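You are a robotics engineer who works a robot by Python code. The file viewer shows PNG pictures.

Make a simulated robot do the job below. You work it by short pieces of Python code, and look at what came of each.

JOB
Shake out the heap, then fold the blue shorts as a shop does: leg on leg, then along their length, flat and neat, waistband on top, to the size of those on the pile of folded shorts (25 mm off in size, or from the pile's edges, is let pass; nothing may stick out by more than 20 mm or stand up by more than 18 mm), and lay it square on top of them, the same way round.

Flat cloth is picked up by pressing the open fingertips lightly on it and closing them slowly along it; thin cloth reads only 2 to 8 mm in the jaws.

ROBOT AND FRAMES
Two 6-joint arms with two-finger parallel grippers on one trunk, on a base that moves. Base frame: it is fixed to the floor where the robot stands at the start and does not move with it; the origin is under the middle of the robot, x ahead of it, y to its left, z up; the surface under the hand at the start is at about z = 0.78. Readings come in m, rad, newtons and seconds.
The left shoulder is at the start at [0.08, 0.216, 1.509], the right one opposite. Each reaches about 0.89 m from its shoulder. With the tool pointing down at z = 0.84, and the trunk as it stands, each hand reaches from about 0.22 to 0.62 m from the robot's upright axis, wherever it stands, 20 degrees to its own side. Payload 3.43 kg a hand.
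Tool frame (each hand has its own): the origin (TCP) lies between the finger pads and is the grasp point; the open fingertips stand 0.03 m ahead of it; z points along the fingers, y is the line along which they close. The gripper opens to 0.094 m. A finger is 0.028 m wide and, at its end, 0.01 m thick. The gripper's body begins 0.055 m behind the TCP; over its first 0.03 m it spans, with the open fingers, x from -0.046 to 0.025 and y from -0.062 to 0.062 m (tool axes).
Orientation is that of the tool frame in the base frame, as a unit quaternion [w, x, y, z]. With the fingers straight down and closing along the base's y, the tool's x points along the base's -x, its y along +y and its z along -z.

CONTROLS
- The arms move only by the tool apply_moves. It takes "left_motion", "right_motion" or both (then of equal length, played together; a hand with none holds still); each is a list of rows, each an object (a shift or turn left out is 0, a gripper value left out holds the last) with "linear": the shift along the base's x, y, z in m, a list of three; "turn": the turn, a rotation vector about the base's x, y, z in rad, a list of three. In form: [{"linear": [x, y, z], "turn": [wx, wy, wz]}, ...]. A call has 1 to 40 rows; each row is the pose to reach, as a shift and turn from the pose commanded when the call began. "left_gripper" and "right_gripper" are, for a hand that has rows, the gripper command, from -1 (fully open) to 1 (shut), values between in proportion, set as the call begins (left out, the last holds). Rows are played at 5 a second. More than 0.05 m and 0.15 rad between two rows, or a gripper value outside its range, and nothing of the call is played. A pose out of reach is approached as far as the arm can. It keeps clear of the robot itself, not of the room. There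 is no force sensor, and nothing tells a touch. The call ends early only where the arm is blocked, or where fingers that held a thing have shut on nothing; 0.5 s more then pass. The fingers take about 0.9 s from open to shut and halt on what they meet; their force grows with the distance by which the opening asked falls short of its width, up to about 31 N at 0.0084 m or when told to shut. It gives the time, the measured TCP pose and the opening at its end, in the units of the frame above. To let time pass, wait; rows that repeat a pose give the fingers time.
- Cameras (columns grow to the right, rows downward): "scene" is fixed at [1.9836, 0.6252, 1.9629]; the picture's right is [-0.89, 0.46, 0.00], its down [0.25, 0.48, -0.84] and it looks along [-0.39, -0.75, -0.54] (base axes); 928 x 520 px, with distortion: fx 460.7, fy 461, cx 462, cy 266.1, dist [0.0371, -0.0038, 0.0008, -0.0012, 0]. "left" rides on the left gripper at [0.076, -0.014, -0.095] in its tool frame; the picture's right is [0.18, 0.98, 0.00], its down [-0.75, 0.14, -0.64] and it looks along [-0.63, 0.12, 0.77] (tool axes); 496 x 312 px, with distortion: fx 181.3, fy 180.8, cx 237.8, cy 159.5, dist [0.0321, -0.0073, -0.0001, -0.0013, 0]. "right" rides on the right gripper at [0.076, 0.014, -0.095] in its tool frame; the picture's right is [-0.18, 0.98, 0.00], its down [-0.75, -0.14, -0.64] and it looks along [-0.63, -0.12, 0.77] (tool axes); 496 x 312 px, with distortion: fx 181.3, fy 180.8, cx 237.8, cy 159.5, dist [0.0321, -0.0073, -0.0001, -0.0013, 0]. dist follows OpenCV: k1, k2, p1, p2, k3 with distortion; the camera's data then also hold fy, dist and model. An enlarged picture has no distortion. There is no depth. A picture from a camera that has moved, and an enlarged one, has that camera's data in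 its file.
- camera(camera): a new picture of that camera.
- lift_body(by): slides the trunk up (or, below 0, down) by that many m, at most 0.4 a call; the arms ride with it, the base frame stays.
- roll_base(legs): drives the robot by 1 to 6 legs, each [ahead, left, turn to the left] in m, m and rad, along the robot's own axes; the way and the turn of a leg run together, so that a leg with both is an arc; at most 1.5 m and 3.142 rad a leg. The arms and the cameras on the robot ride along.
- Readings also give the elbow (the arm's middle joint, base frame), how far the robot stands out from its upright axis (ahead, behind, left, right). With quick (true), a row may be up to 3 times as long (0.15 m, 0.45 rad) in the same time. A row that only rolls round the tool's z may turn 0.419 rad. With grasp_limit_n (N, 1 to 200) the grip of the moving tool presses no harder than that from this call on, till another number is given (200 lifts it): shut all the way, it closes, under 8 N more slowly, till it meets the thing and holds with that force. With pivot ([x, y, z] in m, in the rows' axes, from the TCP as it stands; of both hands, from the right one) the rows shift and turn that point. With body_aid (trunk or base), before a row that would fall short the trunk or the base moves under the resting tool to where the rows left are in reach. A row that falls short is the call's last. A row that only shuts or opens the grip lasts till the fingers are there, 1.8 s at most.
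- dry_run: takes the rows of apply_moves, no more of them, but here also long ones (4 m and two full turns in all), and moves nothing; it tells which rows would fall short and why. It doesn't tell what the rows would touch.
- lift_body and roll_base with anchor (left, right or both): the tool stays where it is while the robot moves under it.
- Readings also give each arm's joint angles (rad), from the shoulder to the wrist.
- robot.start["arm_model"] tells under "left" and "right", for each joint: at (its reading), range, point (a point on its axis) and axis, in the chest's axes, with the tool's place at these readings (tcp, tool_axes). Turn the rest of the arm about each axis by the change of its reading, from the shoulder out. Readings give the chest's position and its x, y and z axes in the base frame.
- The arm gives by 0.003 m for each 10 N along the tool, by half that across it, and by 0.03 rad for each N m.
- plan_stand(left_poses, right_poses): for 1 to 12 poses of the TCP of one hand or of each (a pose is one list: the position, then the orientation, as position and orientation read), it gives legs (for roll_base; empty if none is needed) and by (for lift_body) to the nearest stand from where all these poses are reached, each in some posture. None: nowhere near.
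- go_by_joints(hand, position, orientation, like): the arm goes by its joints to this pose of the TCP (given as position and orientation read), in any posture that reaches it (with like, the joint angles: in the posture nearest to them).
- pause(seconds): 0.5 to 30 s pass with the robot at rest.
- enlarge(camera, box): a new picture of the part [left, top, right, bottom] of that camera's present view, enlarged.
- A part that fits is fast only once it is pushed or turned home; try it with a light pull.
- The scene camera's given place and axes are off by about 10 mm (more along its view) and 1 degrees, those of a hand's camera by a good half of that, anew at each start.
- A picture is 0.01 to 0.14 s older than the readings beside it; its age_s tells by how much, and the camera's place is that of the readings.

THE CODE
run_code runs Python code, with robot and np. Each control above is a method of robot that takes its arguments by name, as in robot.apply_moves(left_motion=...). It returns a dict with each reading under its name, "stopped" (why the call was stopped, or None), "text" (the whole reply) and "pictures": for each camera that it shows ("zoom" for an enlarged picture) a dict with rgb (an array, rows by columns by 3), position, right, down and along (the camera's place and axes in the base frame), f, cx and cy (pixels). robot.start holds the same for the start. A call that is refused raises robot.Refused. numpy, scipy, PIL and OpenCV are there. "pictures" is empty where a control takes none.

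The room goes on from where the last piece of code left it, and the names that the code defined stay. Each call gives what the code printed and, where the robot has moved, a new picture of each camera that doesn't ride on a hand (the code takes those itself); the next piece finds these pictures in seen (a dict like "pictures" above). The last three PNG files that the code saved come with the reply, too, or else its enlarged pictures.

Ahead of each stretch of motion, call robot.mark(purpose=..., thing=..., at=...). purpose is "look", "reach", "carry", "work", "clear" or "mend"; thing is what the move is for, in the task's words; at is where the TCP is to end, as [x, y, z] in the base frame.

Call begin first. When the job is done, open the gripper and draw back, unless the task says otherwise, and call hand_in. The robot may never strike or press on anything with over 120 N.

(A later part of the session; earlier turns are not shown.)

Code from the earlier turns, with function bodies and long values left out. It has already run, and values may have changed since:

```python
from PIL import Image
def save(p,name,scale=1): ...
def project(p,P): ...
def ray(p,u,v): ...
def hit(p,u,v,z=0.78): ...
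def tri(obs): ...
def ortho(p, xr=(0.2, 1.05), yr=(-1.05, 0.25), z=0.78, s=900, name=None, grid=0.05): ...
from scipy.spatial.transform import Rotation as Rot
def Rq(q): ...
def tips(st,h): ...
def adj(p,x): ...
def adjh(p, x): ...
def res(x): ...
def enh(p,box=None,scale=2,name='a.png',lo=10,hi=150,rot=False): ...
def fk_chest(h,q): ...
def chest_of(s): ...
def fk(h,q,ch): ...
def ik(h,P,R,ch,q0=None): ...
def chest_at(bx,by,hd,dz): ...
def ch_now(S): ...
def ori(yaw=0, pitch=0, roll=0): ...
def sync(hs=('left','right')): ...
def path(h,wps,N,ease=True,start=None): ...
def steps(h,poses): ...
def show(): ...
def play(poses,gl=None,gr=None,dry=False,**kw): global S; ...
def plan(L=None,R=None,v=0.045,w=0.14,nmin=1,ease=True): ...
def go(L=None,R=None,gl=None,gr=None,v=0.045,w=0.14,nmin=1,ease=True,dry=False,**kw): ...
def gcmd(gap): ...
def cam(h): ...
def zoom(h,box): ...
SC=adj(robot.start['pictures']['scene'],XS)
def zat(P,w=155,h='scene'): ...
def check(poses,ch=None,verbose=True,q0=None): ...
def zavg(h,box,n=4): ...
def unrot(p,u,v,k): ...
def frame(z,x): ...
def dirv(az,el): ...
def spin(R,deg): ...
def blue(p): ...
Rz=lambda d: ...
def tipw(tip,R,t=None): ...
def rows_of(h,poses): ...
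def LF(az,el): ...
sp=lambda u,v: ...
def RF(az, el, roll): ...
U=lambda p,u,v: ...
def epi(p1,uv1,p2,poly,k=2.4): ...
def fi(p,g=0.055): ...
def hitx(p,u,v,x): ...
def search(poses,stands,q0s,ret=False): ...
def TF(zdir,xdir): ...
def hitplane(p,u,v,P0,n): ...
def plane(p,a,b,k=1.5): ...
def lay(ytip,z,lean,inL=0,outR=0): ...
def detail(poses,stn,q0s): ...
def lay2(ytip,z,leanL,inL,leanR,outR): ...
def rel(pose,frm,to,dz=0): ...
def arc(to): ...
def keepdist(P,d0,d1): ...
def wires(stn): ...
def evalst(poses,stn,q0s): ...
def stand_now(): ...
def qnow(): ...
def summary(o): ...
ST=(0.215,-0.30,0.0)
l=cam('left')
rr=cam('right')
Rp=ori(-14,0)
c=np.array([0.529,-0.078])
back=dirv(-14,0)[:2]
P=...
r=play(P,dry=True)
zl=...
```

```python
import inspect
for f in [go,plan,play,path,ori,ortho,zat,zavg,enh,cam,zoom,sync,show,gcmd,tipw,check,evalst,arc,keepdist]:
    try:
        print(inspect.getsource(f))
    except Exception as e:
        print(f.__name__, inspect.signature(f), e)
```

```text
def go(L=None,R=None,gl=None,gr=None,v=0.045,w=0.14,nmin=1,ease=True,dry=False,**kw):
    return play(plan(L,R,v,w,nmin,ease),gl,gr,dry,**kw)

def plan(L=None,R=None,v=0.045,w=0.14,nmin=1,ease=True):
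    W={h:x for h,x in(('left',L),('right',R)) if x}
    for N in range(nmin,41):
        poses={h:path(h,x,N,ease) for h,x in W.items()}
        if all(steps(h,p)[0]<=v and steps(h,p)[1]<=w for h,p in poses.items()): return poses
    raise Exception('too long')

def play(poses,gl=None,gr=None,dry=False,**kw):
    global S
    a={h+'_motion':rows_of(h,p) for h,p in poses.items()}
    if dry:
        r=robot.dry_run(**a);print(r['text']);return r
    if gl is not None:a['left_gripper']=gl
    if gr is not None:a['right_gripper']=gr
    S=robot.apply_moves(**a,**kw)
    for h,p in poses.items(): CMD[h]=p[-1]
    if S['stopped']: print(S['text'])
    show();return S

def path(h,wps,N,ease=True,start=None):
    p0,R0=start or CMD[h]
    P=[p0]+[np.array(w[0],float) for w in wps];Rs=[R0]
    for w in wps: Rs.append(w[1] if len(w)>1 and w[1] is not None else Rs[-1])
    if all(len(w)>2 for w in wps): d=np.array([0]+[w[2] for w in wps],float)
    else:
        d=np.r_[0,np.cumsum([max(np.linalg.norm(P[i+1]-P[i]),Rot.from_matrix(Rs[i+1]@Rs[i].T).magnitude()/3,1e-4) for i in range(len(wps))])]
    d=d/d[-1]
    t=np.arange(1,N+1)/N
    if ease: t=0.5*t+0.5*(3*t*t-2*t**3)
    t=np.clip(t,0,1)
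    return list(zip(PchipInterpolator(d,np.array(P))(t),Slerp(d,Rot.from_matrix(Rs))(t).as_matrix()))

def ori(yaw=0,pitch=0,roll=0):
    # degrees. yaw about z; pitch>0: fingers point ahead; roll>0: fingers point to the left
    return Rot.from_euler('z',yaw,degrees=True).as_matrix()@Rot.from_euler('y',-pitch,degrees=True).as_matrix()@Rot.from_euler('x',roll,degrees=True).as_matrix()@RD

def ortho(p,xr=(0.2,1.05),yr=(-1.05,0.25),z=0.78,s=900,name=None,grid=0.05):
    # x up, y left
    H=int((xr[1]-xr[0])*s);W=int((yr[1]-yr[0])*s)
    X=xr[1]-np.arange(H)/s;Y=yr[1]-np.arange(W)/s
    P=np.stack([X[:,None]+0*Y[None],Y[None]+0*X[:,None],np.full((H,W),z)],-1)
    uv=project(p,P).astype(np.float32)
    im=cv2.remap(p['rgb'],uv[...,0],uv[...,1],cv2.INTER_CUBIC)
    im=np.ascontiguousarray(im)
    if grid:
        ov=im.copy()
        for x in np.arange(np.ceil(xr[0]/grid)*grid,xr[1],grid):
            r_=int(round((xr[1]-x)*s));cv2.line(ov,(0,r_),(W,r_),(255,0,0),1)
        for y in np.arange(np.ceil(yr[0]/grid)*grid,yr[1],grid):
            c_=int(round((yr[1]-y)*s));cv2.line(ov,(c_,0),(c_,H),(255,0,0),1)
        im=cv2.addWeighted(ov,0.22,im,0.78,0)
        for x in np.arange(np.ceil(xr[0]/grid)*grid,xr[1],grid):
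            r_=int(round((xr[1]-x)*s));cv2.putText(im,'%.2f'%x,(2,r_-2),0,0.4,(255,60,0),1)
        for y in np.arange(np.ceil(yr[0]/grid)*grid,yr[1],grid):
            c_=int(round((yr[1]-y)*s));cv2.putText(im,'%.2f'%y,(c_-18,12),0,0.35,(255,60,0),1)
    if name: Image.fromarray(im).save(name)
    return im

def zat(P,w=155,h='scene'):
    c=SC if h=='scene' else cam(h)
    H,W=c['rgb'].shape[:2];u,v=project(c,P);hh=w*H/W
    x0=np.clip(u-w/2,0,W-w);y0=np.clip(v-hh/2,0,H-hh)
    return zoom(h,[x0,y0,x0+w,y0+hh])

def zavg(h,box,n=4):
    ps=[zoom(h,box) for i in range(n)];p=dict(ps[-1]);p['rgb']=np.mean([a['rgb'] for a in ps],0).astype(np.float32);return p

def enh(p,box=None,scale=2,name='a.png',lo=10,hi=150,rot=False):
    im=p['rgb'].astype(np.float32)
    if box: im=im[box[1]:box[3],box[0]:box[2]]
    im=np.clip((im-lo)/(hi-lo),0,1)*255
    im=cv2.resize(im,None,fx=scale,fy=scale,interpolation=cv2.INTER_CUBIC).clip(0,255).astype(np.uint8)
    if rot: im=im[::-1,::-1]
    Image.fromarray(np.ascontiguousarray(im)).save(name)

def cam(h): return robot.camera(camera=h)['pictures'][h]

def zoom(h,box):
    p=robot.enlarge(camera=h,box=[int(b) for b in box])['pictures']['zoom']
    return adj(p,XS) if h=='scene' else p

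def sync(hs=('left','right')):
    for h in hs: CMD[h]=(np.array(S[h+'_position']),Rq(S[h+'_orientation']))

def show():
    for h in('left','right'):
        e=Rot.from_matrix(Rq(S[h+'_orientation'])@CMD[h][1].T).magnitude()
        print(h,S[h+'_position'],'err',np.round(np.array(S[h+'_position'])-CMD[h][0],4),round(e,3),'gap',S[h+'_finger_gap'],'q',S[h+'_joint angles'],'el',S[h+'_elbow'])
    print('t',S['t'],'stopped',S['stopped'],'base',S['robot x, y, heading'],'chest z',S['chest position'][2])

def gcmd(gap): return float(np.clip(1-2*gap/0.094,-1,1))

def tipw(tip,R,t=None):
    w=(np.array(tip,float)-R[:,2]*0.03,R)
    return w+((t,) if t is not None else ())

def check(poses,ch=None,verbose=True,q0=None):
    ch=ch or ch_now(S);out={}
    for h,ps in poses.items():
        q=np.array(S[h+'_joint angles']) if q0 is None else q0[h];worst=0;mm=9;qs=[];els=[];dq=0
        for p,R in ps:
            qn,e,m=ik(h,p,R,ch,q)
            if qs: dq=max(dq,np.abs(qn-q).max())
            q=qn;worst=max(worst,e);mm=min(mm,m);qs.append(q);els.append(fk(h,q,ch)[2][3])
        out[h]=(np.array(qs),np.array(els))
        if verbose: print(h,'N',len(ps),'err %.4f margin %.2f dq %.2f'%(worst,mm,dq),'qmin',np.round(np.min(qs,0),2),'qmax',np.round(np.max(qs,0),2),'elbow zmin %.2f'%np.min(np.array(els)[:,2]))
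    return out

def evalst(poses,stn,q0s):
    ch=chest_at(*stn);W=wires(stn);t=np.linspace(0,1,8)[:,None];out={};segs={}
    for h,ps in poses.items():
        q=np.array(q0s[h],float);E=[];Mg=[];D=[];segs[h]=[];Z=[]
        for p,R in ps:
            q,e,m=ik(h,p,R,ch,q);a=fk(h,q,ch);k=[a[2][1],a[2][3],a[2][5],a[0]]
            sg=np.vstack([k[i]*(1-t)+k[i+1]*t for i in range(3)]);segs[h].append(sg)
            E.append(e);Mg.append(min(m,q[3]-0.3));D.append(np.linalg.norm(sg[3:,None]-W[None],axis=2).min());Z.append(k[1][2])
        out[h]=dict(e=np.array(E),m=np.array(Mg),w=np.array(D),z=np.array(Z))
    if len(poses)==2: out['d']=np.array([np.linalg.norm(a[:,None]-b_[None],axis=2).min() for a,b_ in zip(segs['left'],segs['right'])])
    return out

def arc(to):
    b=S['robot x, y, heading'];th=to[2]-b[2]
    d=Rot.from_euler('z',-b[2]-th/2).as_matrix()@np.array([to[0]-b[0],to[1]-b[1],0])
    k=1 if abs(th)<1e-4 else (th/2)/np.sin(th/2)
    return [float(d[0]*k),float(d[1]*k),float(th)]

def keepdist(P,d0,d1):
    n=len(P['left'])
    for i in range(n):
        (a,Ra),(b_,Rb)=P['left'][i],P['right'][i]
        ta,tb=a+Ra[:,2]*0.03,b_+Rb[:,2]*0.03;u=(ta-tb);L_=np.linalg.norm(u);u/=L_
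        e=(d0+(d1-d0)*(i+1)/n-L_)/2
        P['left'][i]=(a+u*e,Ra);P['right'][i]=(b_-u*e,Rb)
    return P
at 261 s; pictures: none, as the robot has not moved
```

```python
p=zat([0.76,-0.3,0.78],w=260)
ortho(p,xr=(0.4,1.15),yr=(-0.85,0.1),z=0.783,s=1100,name='o.png')
c=cam('left');enh(c,scale=2.5,name='l.png',lo=0,hi=220)
Image.fromarray(p['rgb']).save('s.png')
show()
```

```text
left [0.5285, -0.0761, 0.8124] err [-0.0005  0.0019  0.0049] 0.011 gap 0.0484 q [-0.005, -0.325, 0.0, 1.892, -0.009, -1.569, -0.243] el [0.212, -0.079, 1.055]
right [0.7756, -0.4644, 0.9806] err [-0.0012  0.0018  0.0006] 0.002 gap 0.0239 q [-0.103, 0.161, 0.0, 1.869, -0.044, -1.593, 0.096] el [0.391, -0.499, 1.058]
t 261.5 stopped None base [0.2184, -0.2937, 0.01] chest z 1.4099
at 261 s; pictures: o.png, l.png, s.png
```

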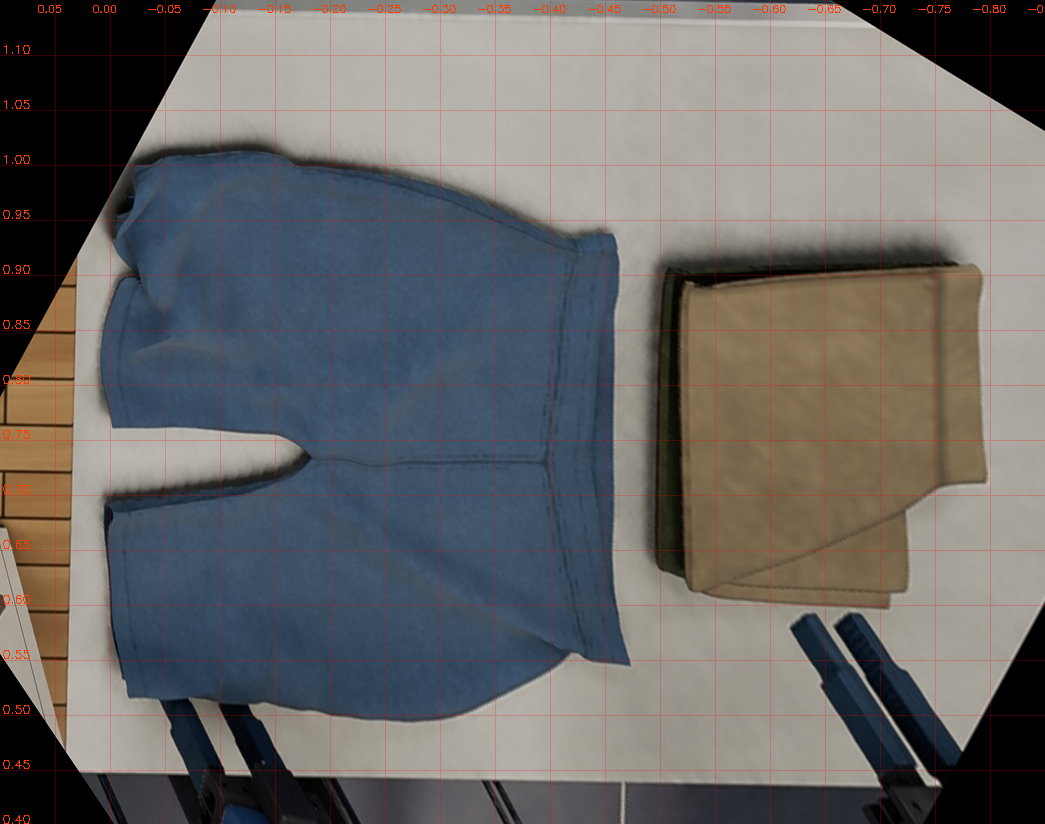

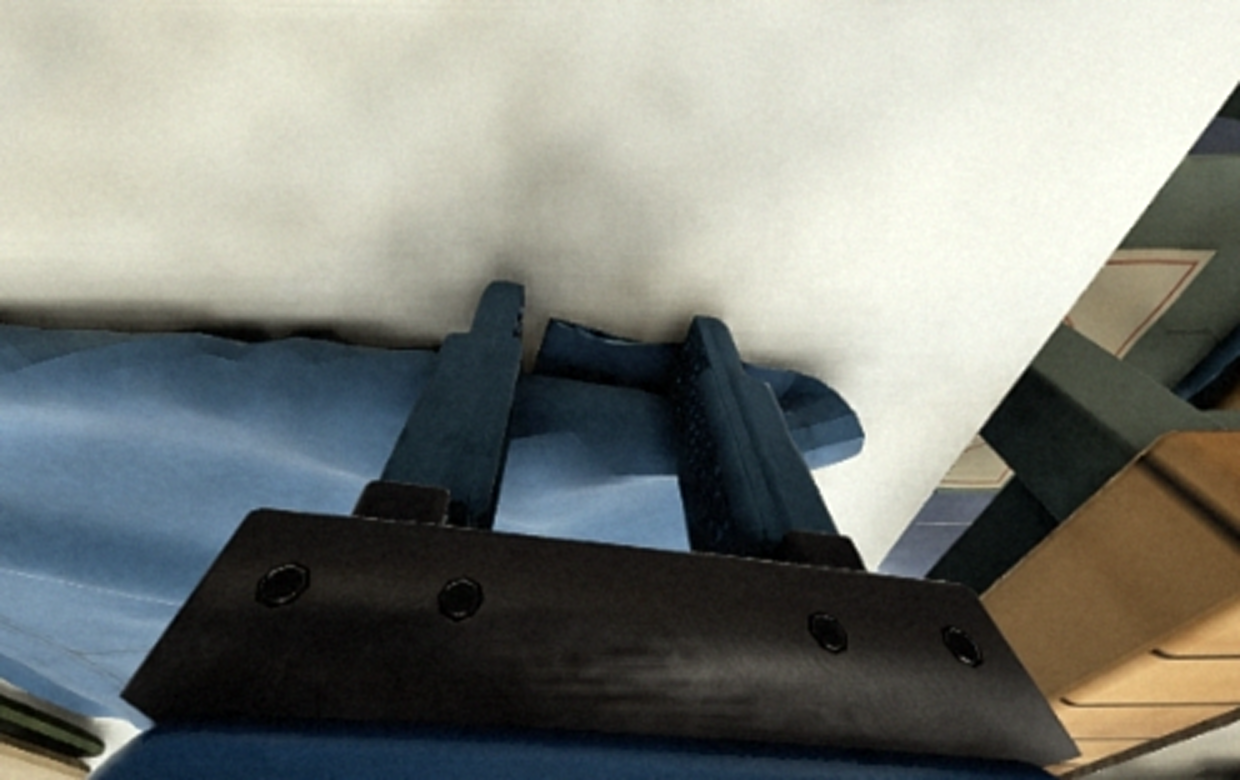

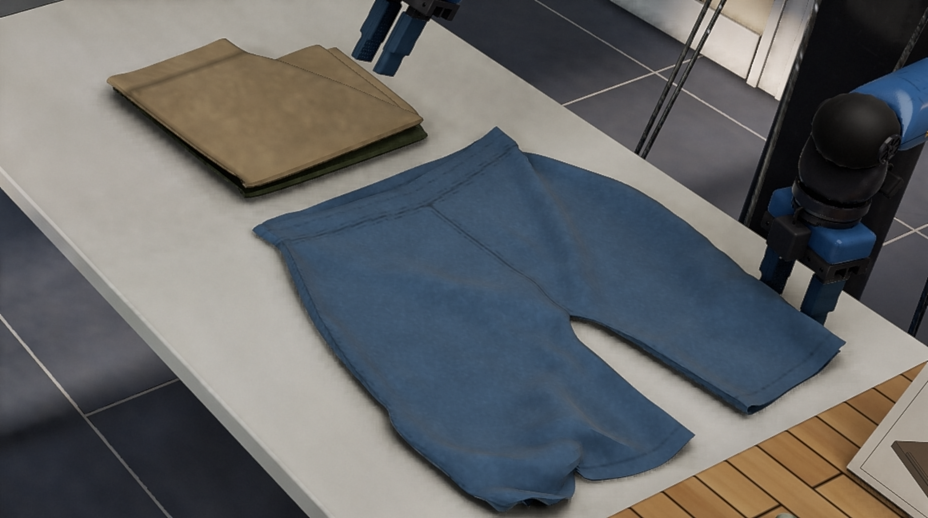

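```python
robot.mark(purpose='reach',thing='blue shorts, tucked hem corner',at=[0.529,-0.078,0.8095])
go(L=[([0.529,-0.078,0.8095],None)],gl=1,nmin=3,grasp_limit_n=7)
c=cam('left');enh(c,scale=2.5,name='l.png',lo=0,hi=200)
```

```text
left [0.531, -0.0759, 0.8125] err [0.002  0.0021 0.003 ] 0.01 gap 0.013 q [-0.003, -0.325, 0.0, 1.895, -0.007, -1.564, -0.251] el [0.212, -0.08, 1.055]
right [0.7771, -0.4644, 0.9801] err [0.0003 0.0018 0.0001] 0.0 gap 0.0239 q [-0.103, 0.161, 0.0, 1.871, -0.044, -1.595, 0.096] el [0.391, -0.499, 1.058]
t 265.4 stopped None base [0.2186, -0.2937, 0.01] chest z 1.4096
at 265 s; pictures: scene, l.png
```

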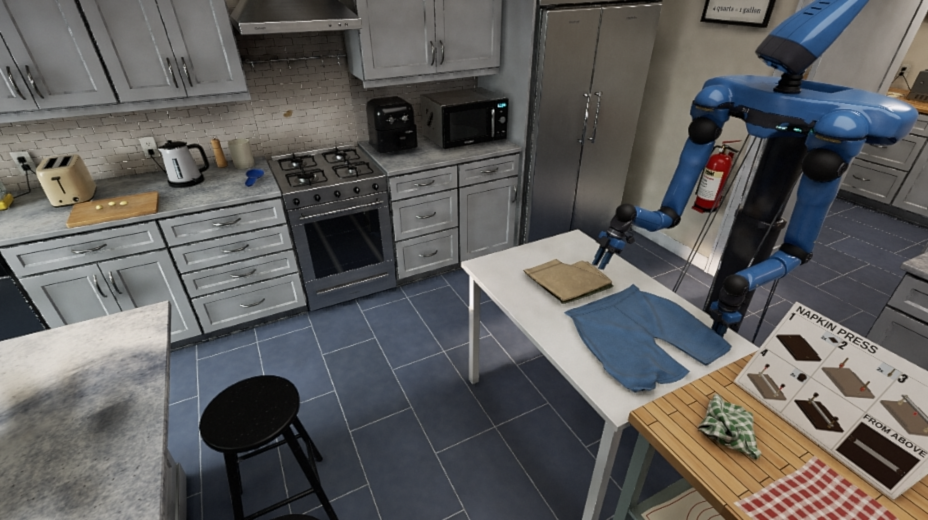

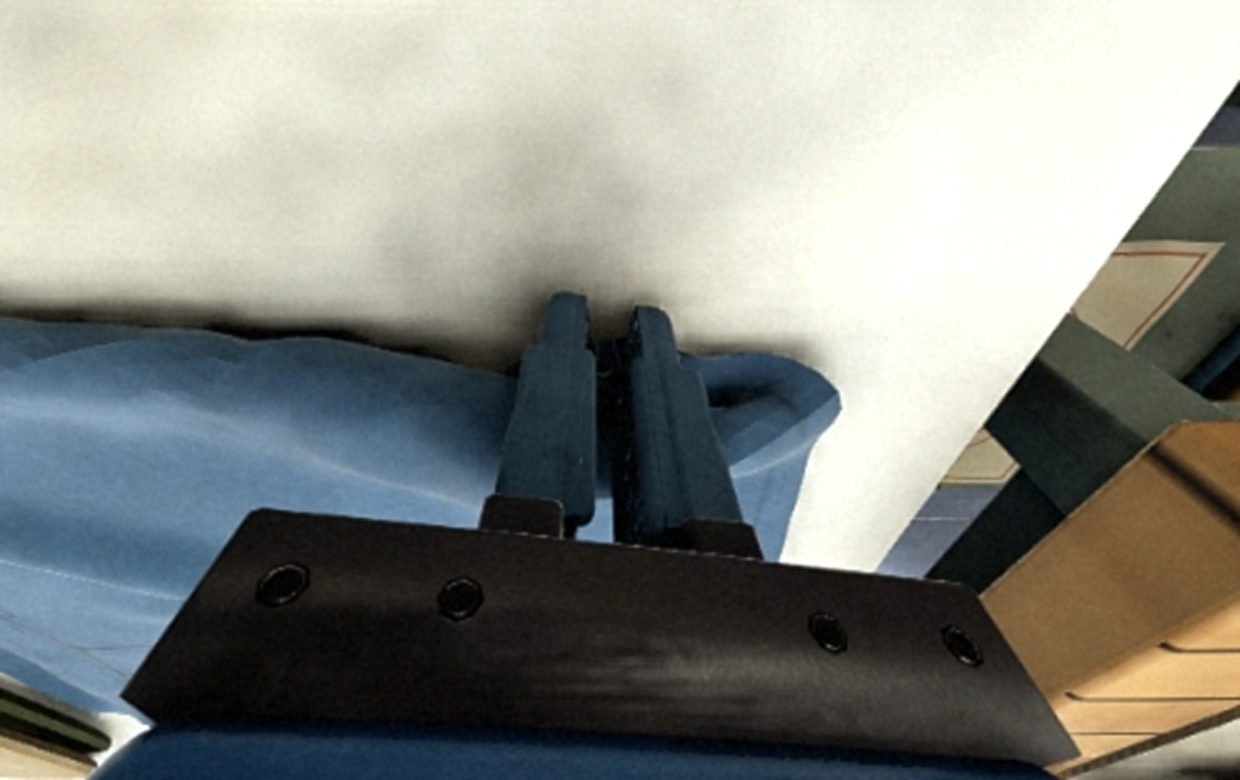

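```python
p=zavg('left',[170,95,350,208],5);enh(p,scale=2.5,name='l.png',lo=0,hi=110)
p2=zat([0.53,-0.07,0.79],w=120);enh(p2,scale=1.3,name='s.png',lo=0,hi=180)
```

```text
at 265 s; pictures: l.png, s.png
```

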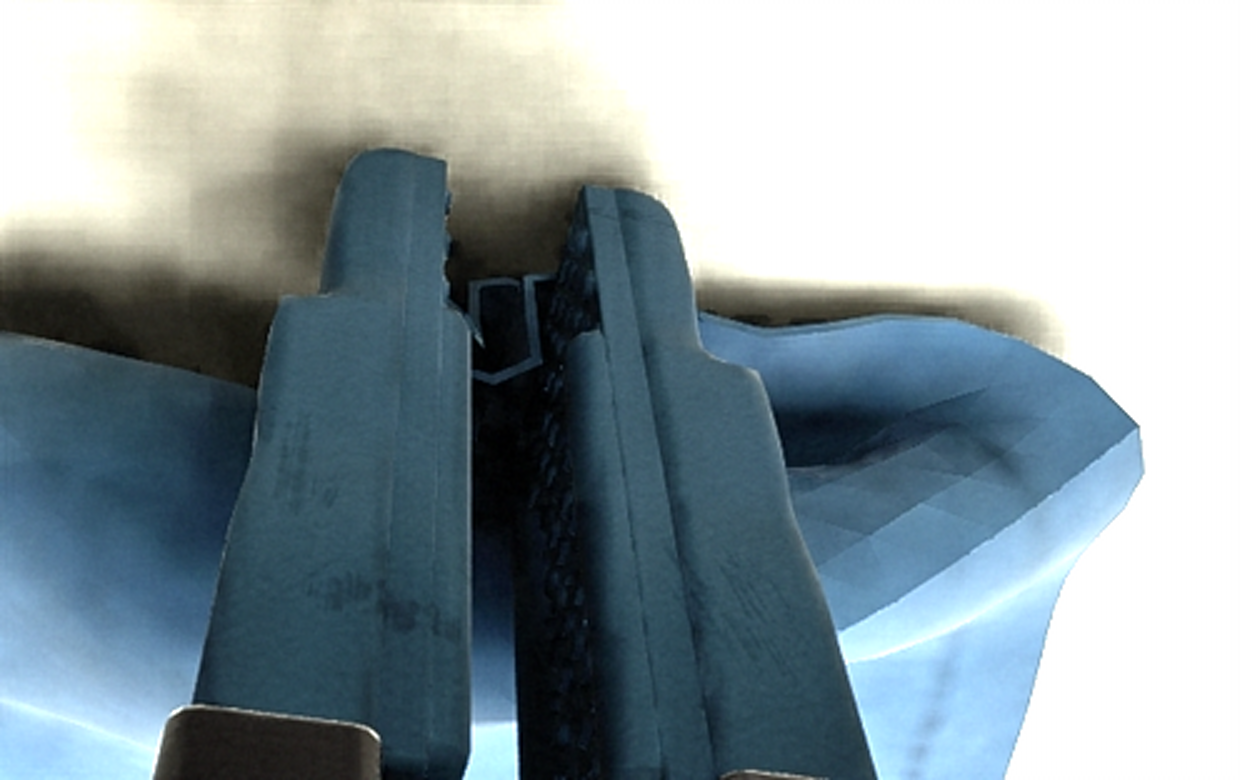

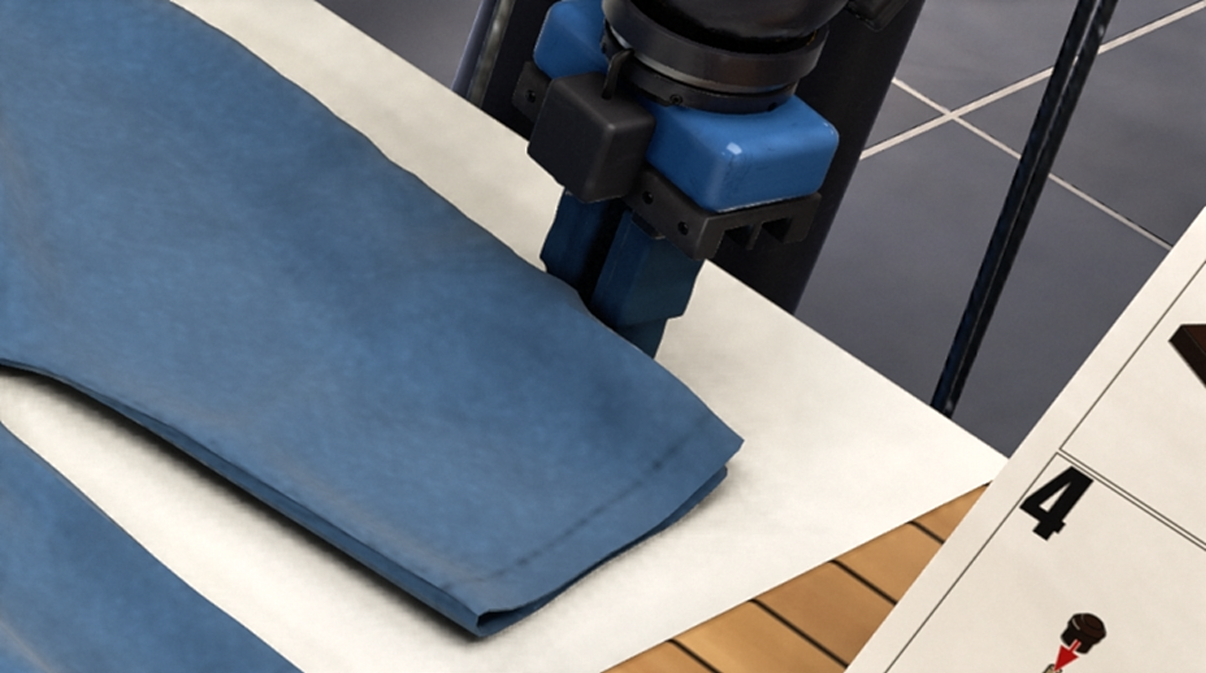

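```python
robot.mark(purpose='work',thing='blue shorts, pull out tucked hem corner',at=[0.468,-0.012,0.826])
P=plan(L=[([0.527,-0.078,0.814],ori(-14,0),0.15),([0.492,-0.062,0.826],ori(-40,0),0.55),([0.468,-0.012,0.826],ori(-75,0),1.0)],v=0.018,w=0.12)
check(P);print(summary(evalst(P,stand_now(),qnow())))
r=play(P,dry=True)
if 'every row' in r['text']:
    play(P,gl=1,grasp_limit_n=31)
    p=zat([0.72,-0.22,0.78],w=260)
    ortho(p,xr=(0.4,1.1),yr=(-0.55,0.1),z=0.783,s=1300,name='o.png')
    c=cam('left');enh(c,scale=2.5,name='l.png',lo=0,hi=200)
    Image.fromarray(p['rgb']).save('s.png')
```

```text
left N 14 err 0.0000 margin 0.42 dq 0.16 qmin [-0.01 -0.48  0.    1.91 -0.   -1.59 -1.67] qmax [ 0.35 -0.34  0.    2.05 -0.   -1.57 -0.24] elbow zmin 1.05
{'e': 0.0, 'm': 0.42, 'w': 0.075, 'z': 1.05, 'd': None}
left hand would fall short: row 14 (row 14: the arm would meet the robot's body; short by 0.004 m and 0.035 rad; the last pose is in reach with the trunk moved by 0.05 m; with body_aid the robot looks for a place from which the rows are in reach)
at 265 s; pictures: scene
```

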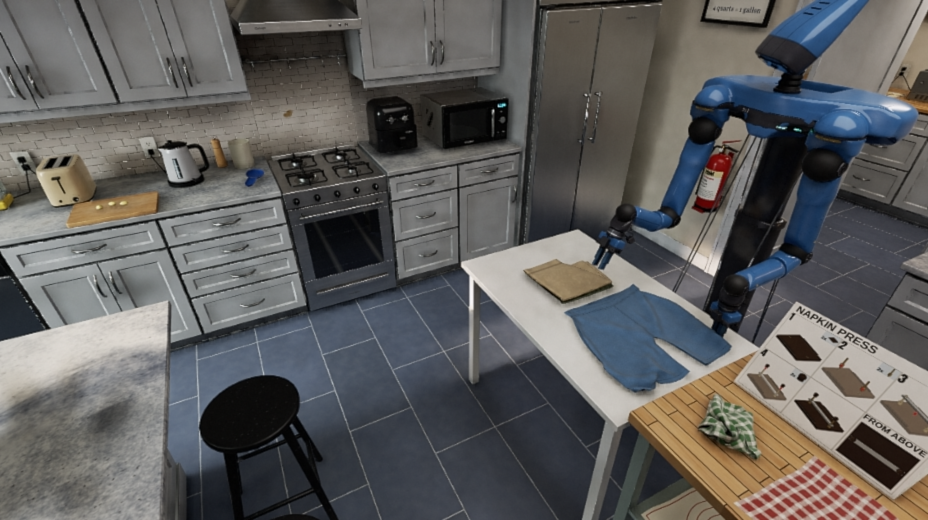

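```python
for end,yw in (([0.474,-0.012,0.824],-70),([0.478,-0.015,0.824],-70)):
    P=plan(L=[([0.527,-0.078,0.814],ori(-14,0),0.15),([0.494,-0.062,0.825],ori(-40,0),0.55),(end,ori(yw,0),1.0)],v=0.018,w=0.12)
    r=play(P,dry=True)
    if 'every row' in r['text']:
        play(P,gl=1,grasp_limit_n=31)
        p=zat([0.72,-0.22,0.78],w=260)
        ortho(p,xr=(0.4,1.1),yr=(-0.55,0.1),z=0.783,s=1300,name='o.png')
        c=cam('left');enh(c,scale=2.5,name='l.png',lo=0,hi=200)
        Image.fromarray(p['rgb']).save('s.png')
        break
```

```text
every row is in reach
left [0.4743, -0.0101, 0.8238] err [ 0.0003  0.0019 -0.0002] 0.007 gap 0.0037 q [0.353, -0.445, 0.0, 2.014, 0.0, -1.573, -1.58] el [0.178, -0.123, 1.067]
right [0.7774, -0.464, 0.98] err [0.0006 0.0022 0.    ] 0.0 gap 0.0239 q [-0.103, 0.161, 0.0, 1.871, -0.044, -1.595, 0.096] el [0.391, -0.499, 1.058]
t 268.5 stopped None base [0.2186, -0.2937, 0.01] chest z 1.4096
at 269 s; pictures: scene, o.png, l.png, s.png
```

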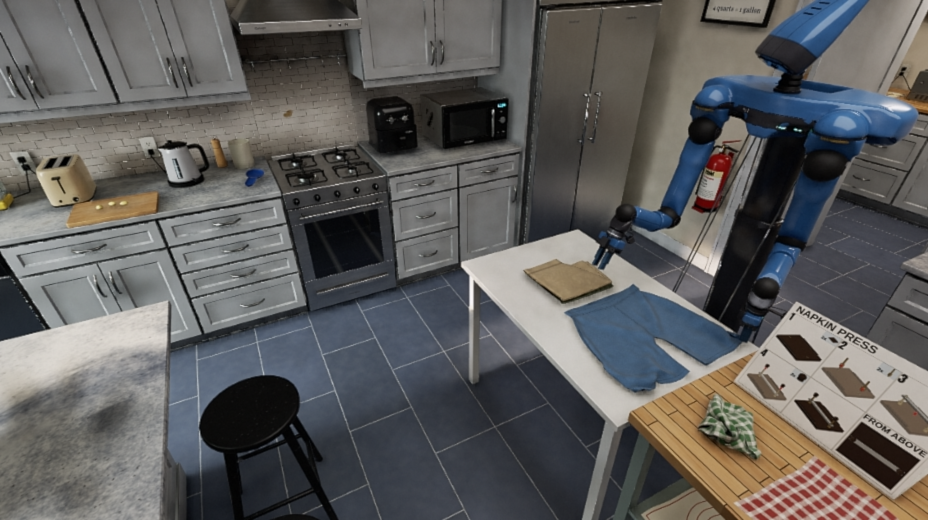

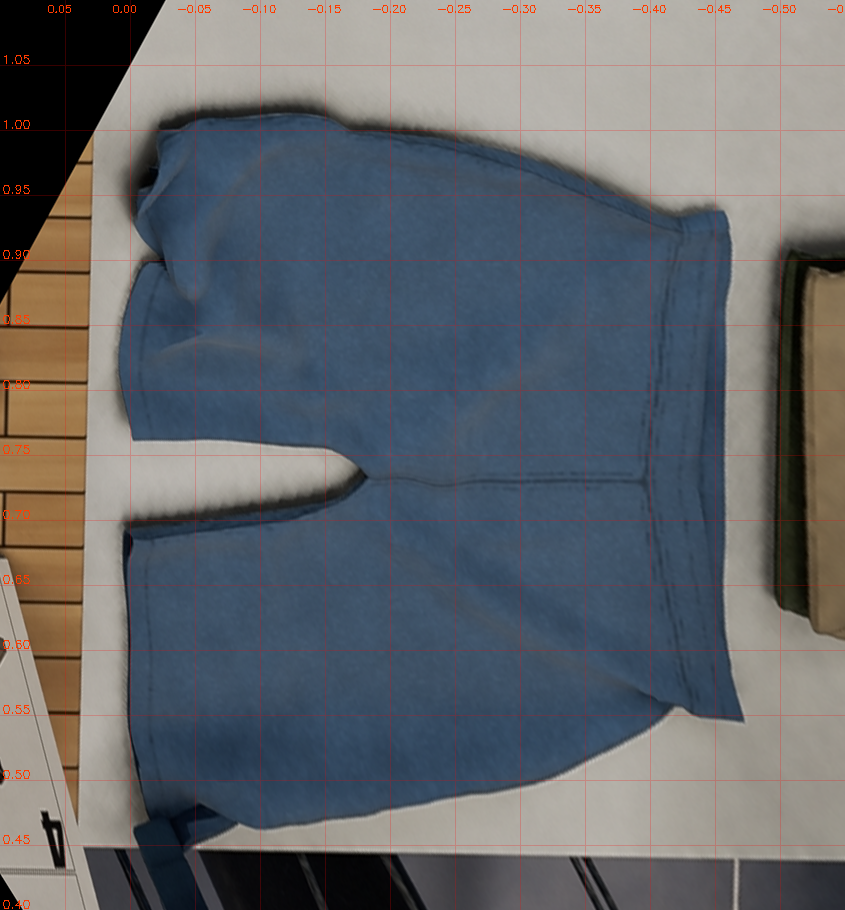

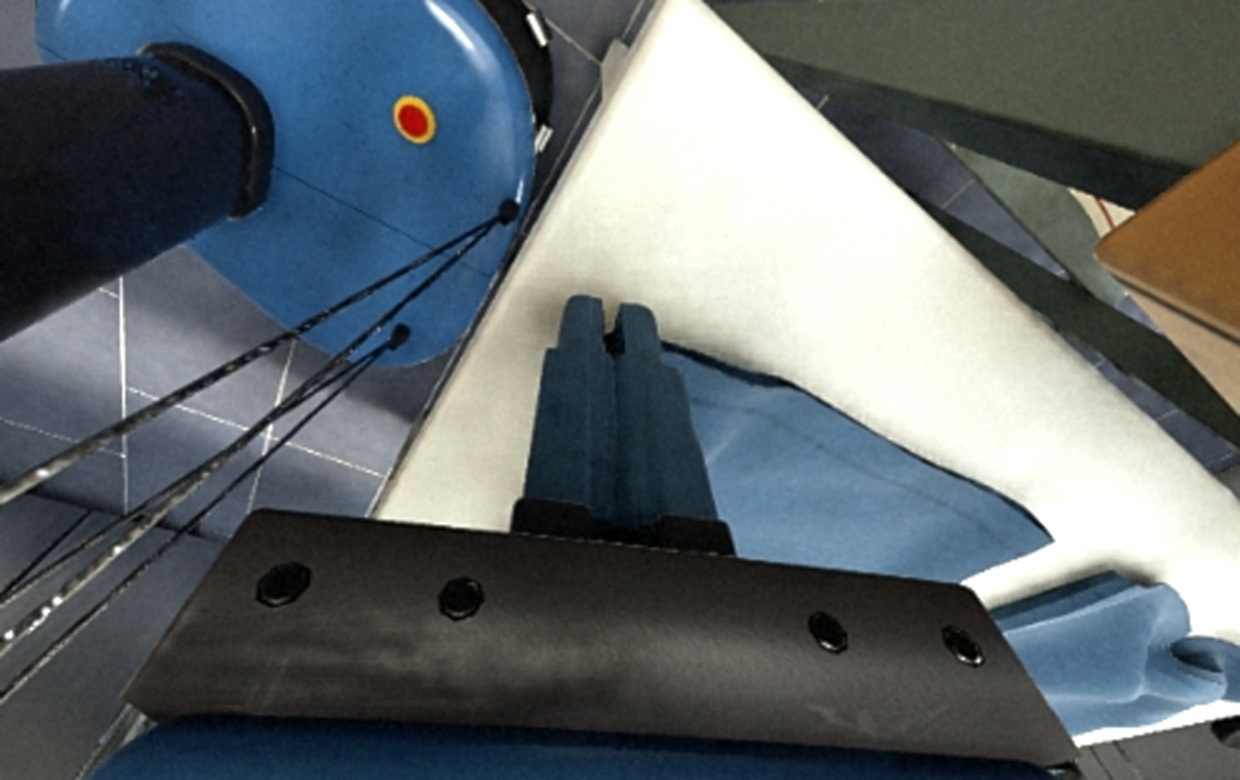

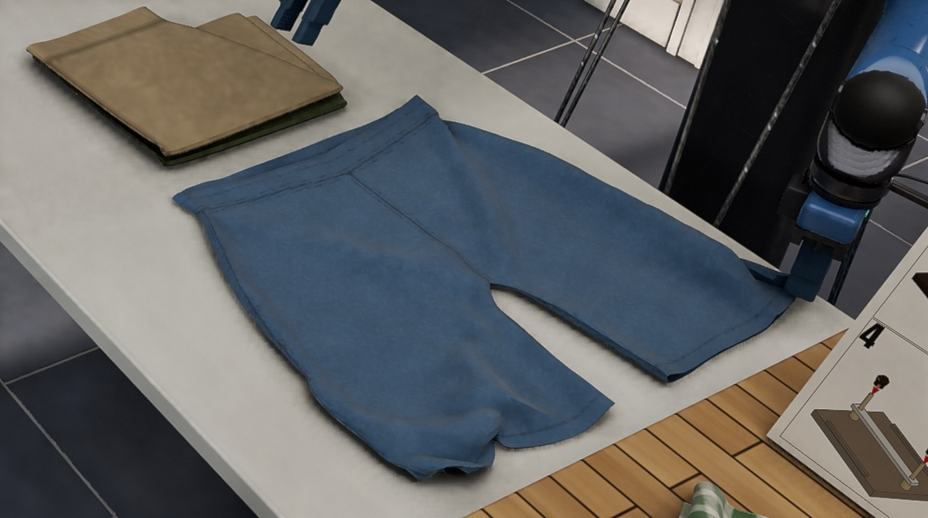

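```python
p2=zat([0.51,-0.07,0.79],w=120);enh(p2,scale=1.3,name='s.png',lo=0,hi=180)
u,v=project(SC,np.array([0.95,-0.05,0.79]))
p3=zavg('scene',[u-40,v-25,u+40,v+20],5);enh(p3,scale=1.3,name='f.png',lo=0,hi=150)
p4=zavg('left',[380,215,496,290],5);enh(p4,scale=2.5,name='l.png',lo=0,hi=220)
```

```text
at 269 s; pictures: s.png, f.png, l.png
```

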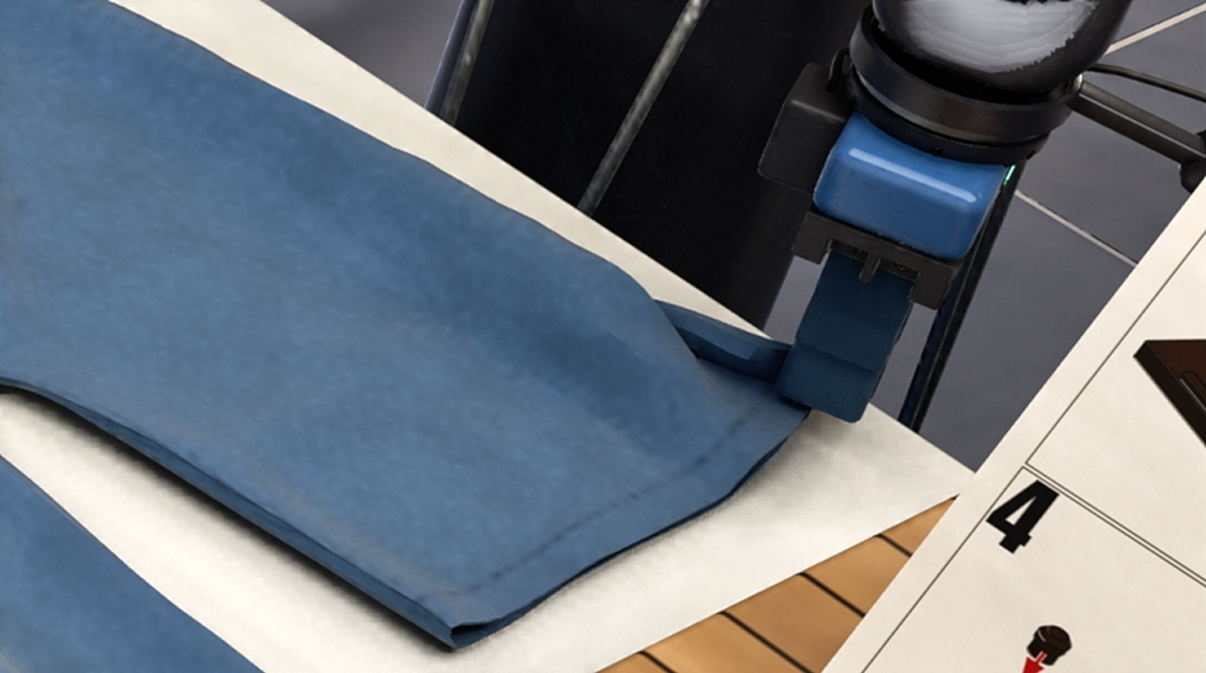

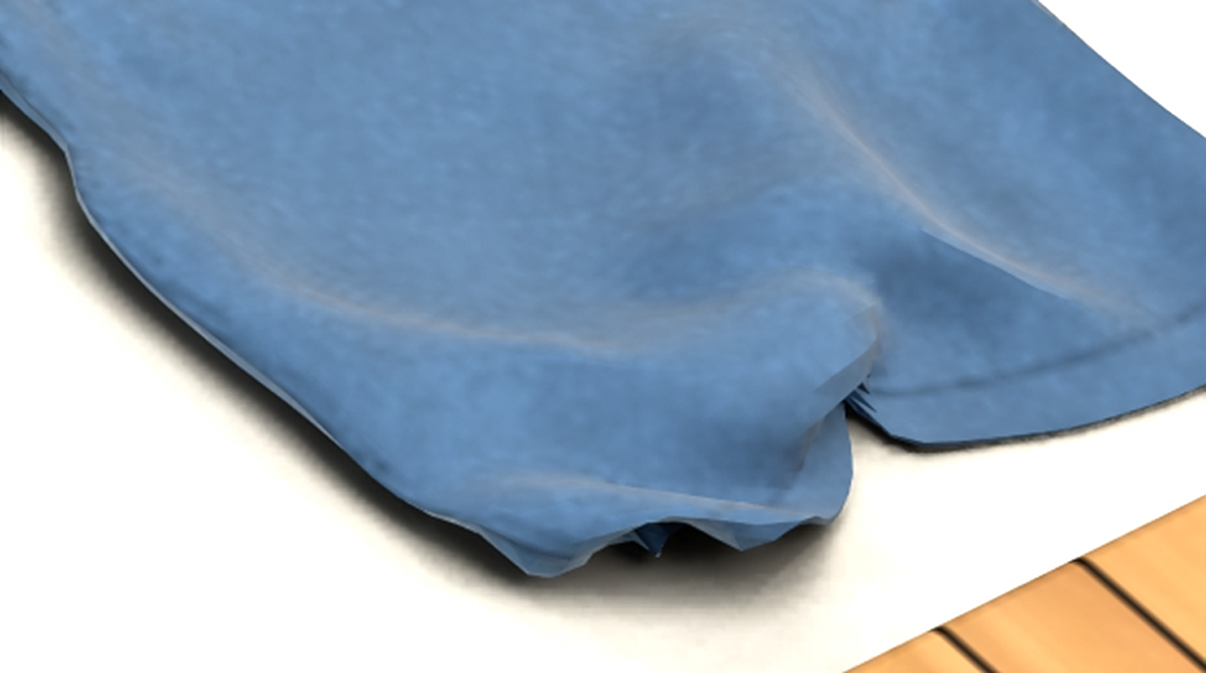

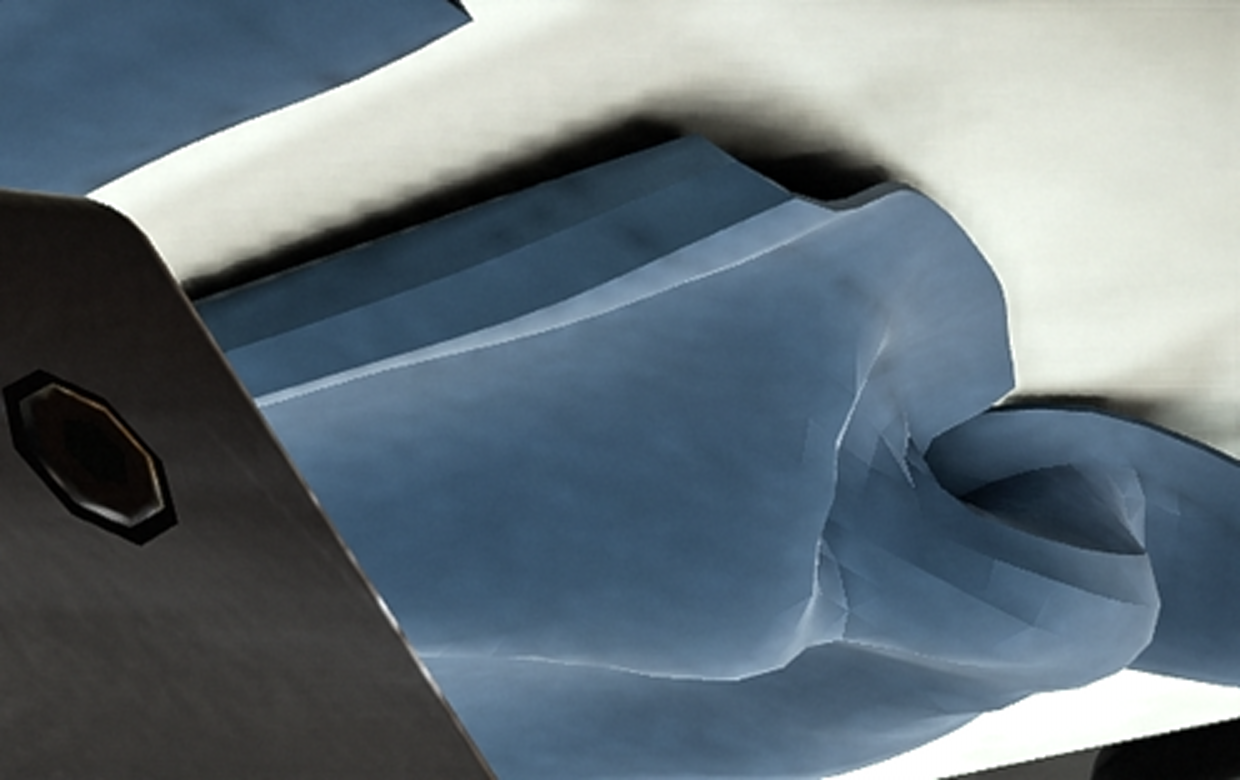

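```python
robot.mark(purpose='work',thing='blue shorts, pull out tucked hem corner',at=[0.459,0.0,0.817])
for end,R_ in (([0.459,0.0,0.817],Rot.from_euler('y',8,degrees=True).as_matrix()@ori(-80,0)),([0.461,0.0,0.817],Rot.from_euler('y',12,degrees=True).as_matrix()@ori(-75,0))):
    P=plan(L=[(end,R_)],v=0.008,w=0.08)
    r=play(P,dry=True)
    if 'every row' in r['text']:
        print(R_[:,2])
        play(P)
        p=zat([0.72,-0.22,0.78],w=260)
        ortho(p,xr=(0.4,1.1),yr=(-0.55,0.1),z=0.783,s=1300,name='o.png')
        p2=zat([0.51,-0.07,0.79],w=120);enh(p2,scale=1.3,name='s.png',lo=0,hi=180)
        c=cam('left');enh(c,scale=2.5,name='l.png',lo=0,hi=200)
        break
```

```text
every row is in reach
[-0.1391731   0.         -0.99026807]
left [0.4593, 0.0021, 0.817] err [0.0003 0.0021 0.    ] 0.006 gap 0.0037 q [0.382, -0.394, 0.0, 1.953, -0.056, -1.691, -1.791] el [0.196, -0.119, 1.061]
right [0.7776, -0.464, 0.9799] err [ 0.0008  0.0022 -0.0001] 0.0 gap 0.0239 q [-0.103, 0.161, 0.0, 1.871, -0.044, -1.595, 0.096] el [0.391, -0.499, 1.058]
t 269.8 stopped None base [0.2186, -0.2937, 0.01] chest z 1.4096
at 270 s; pictures: scene, o.png, s.png, l.png
```

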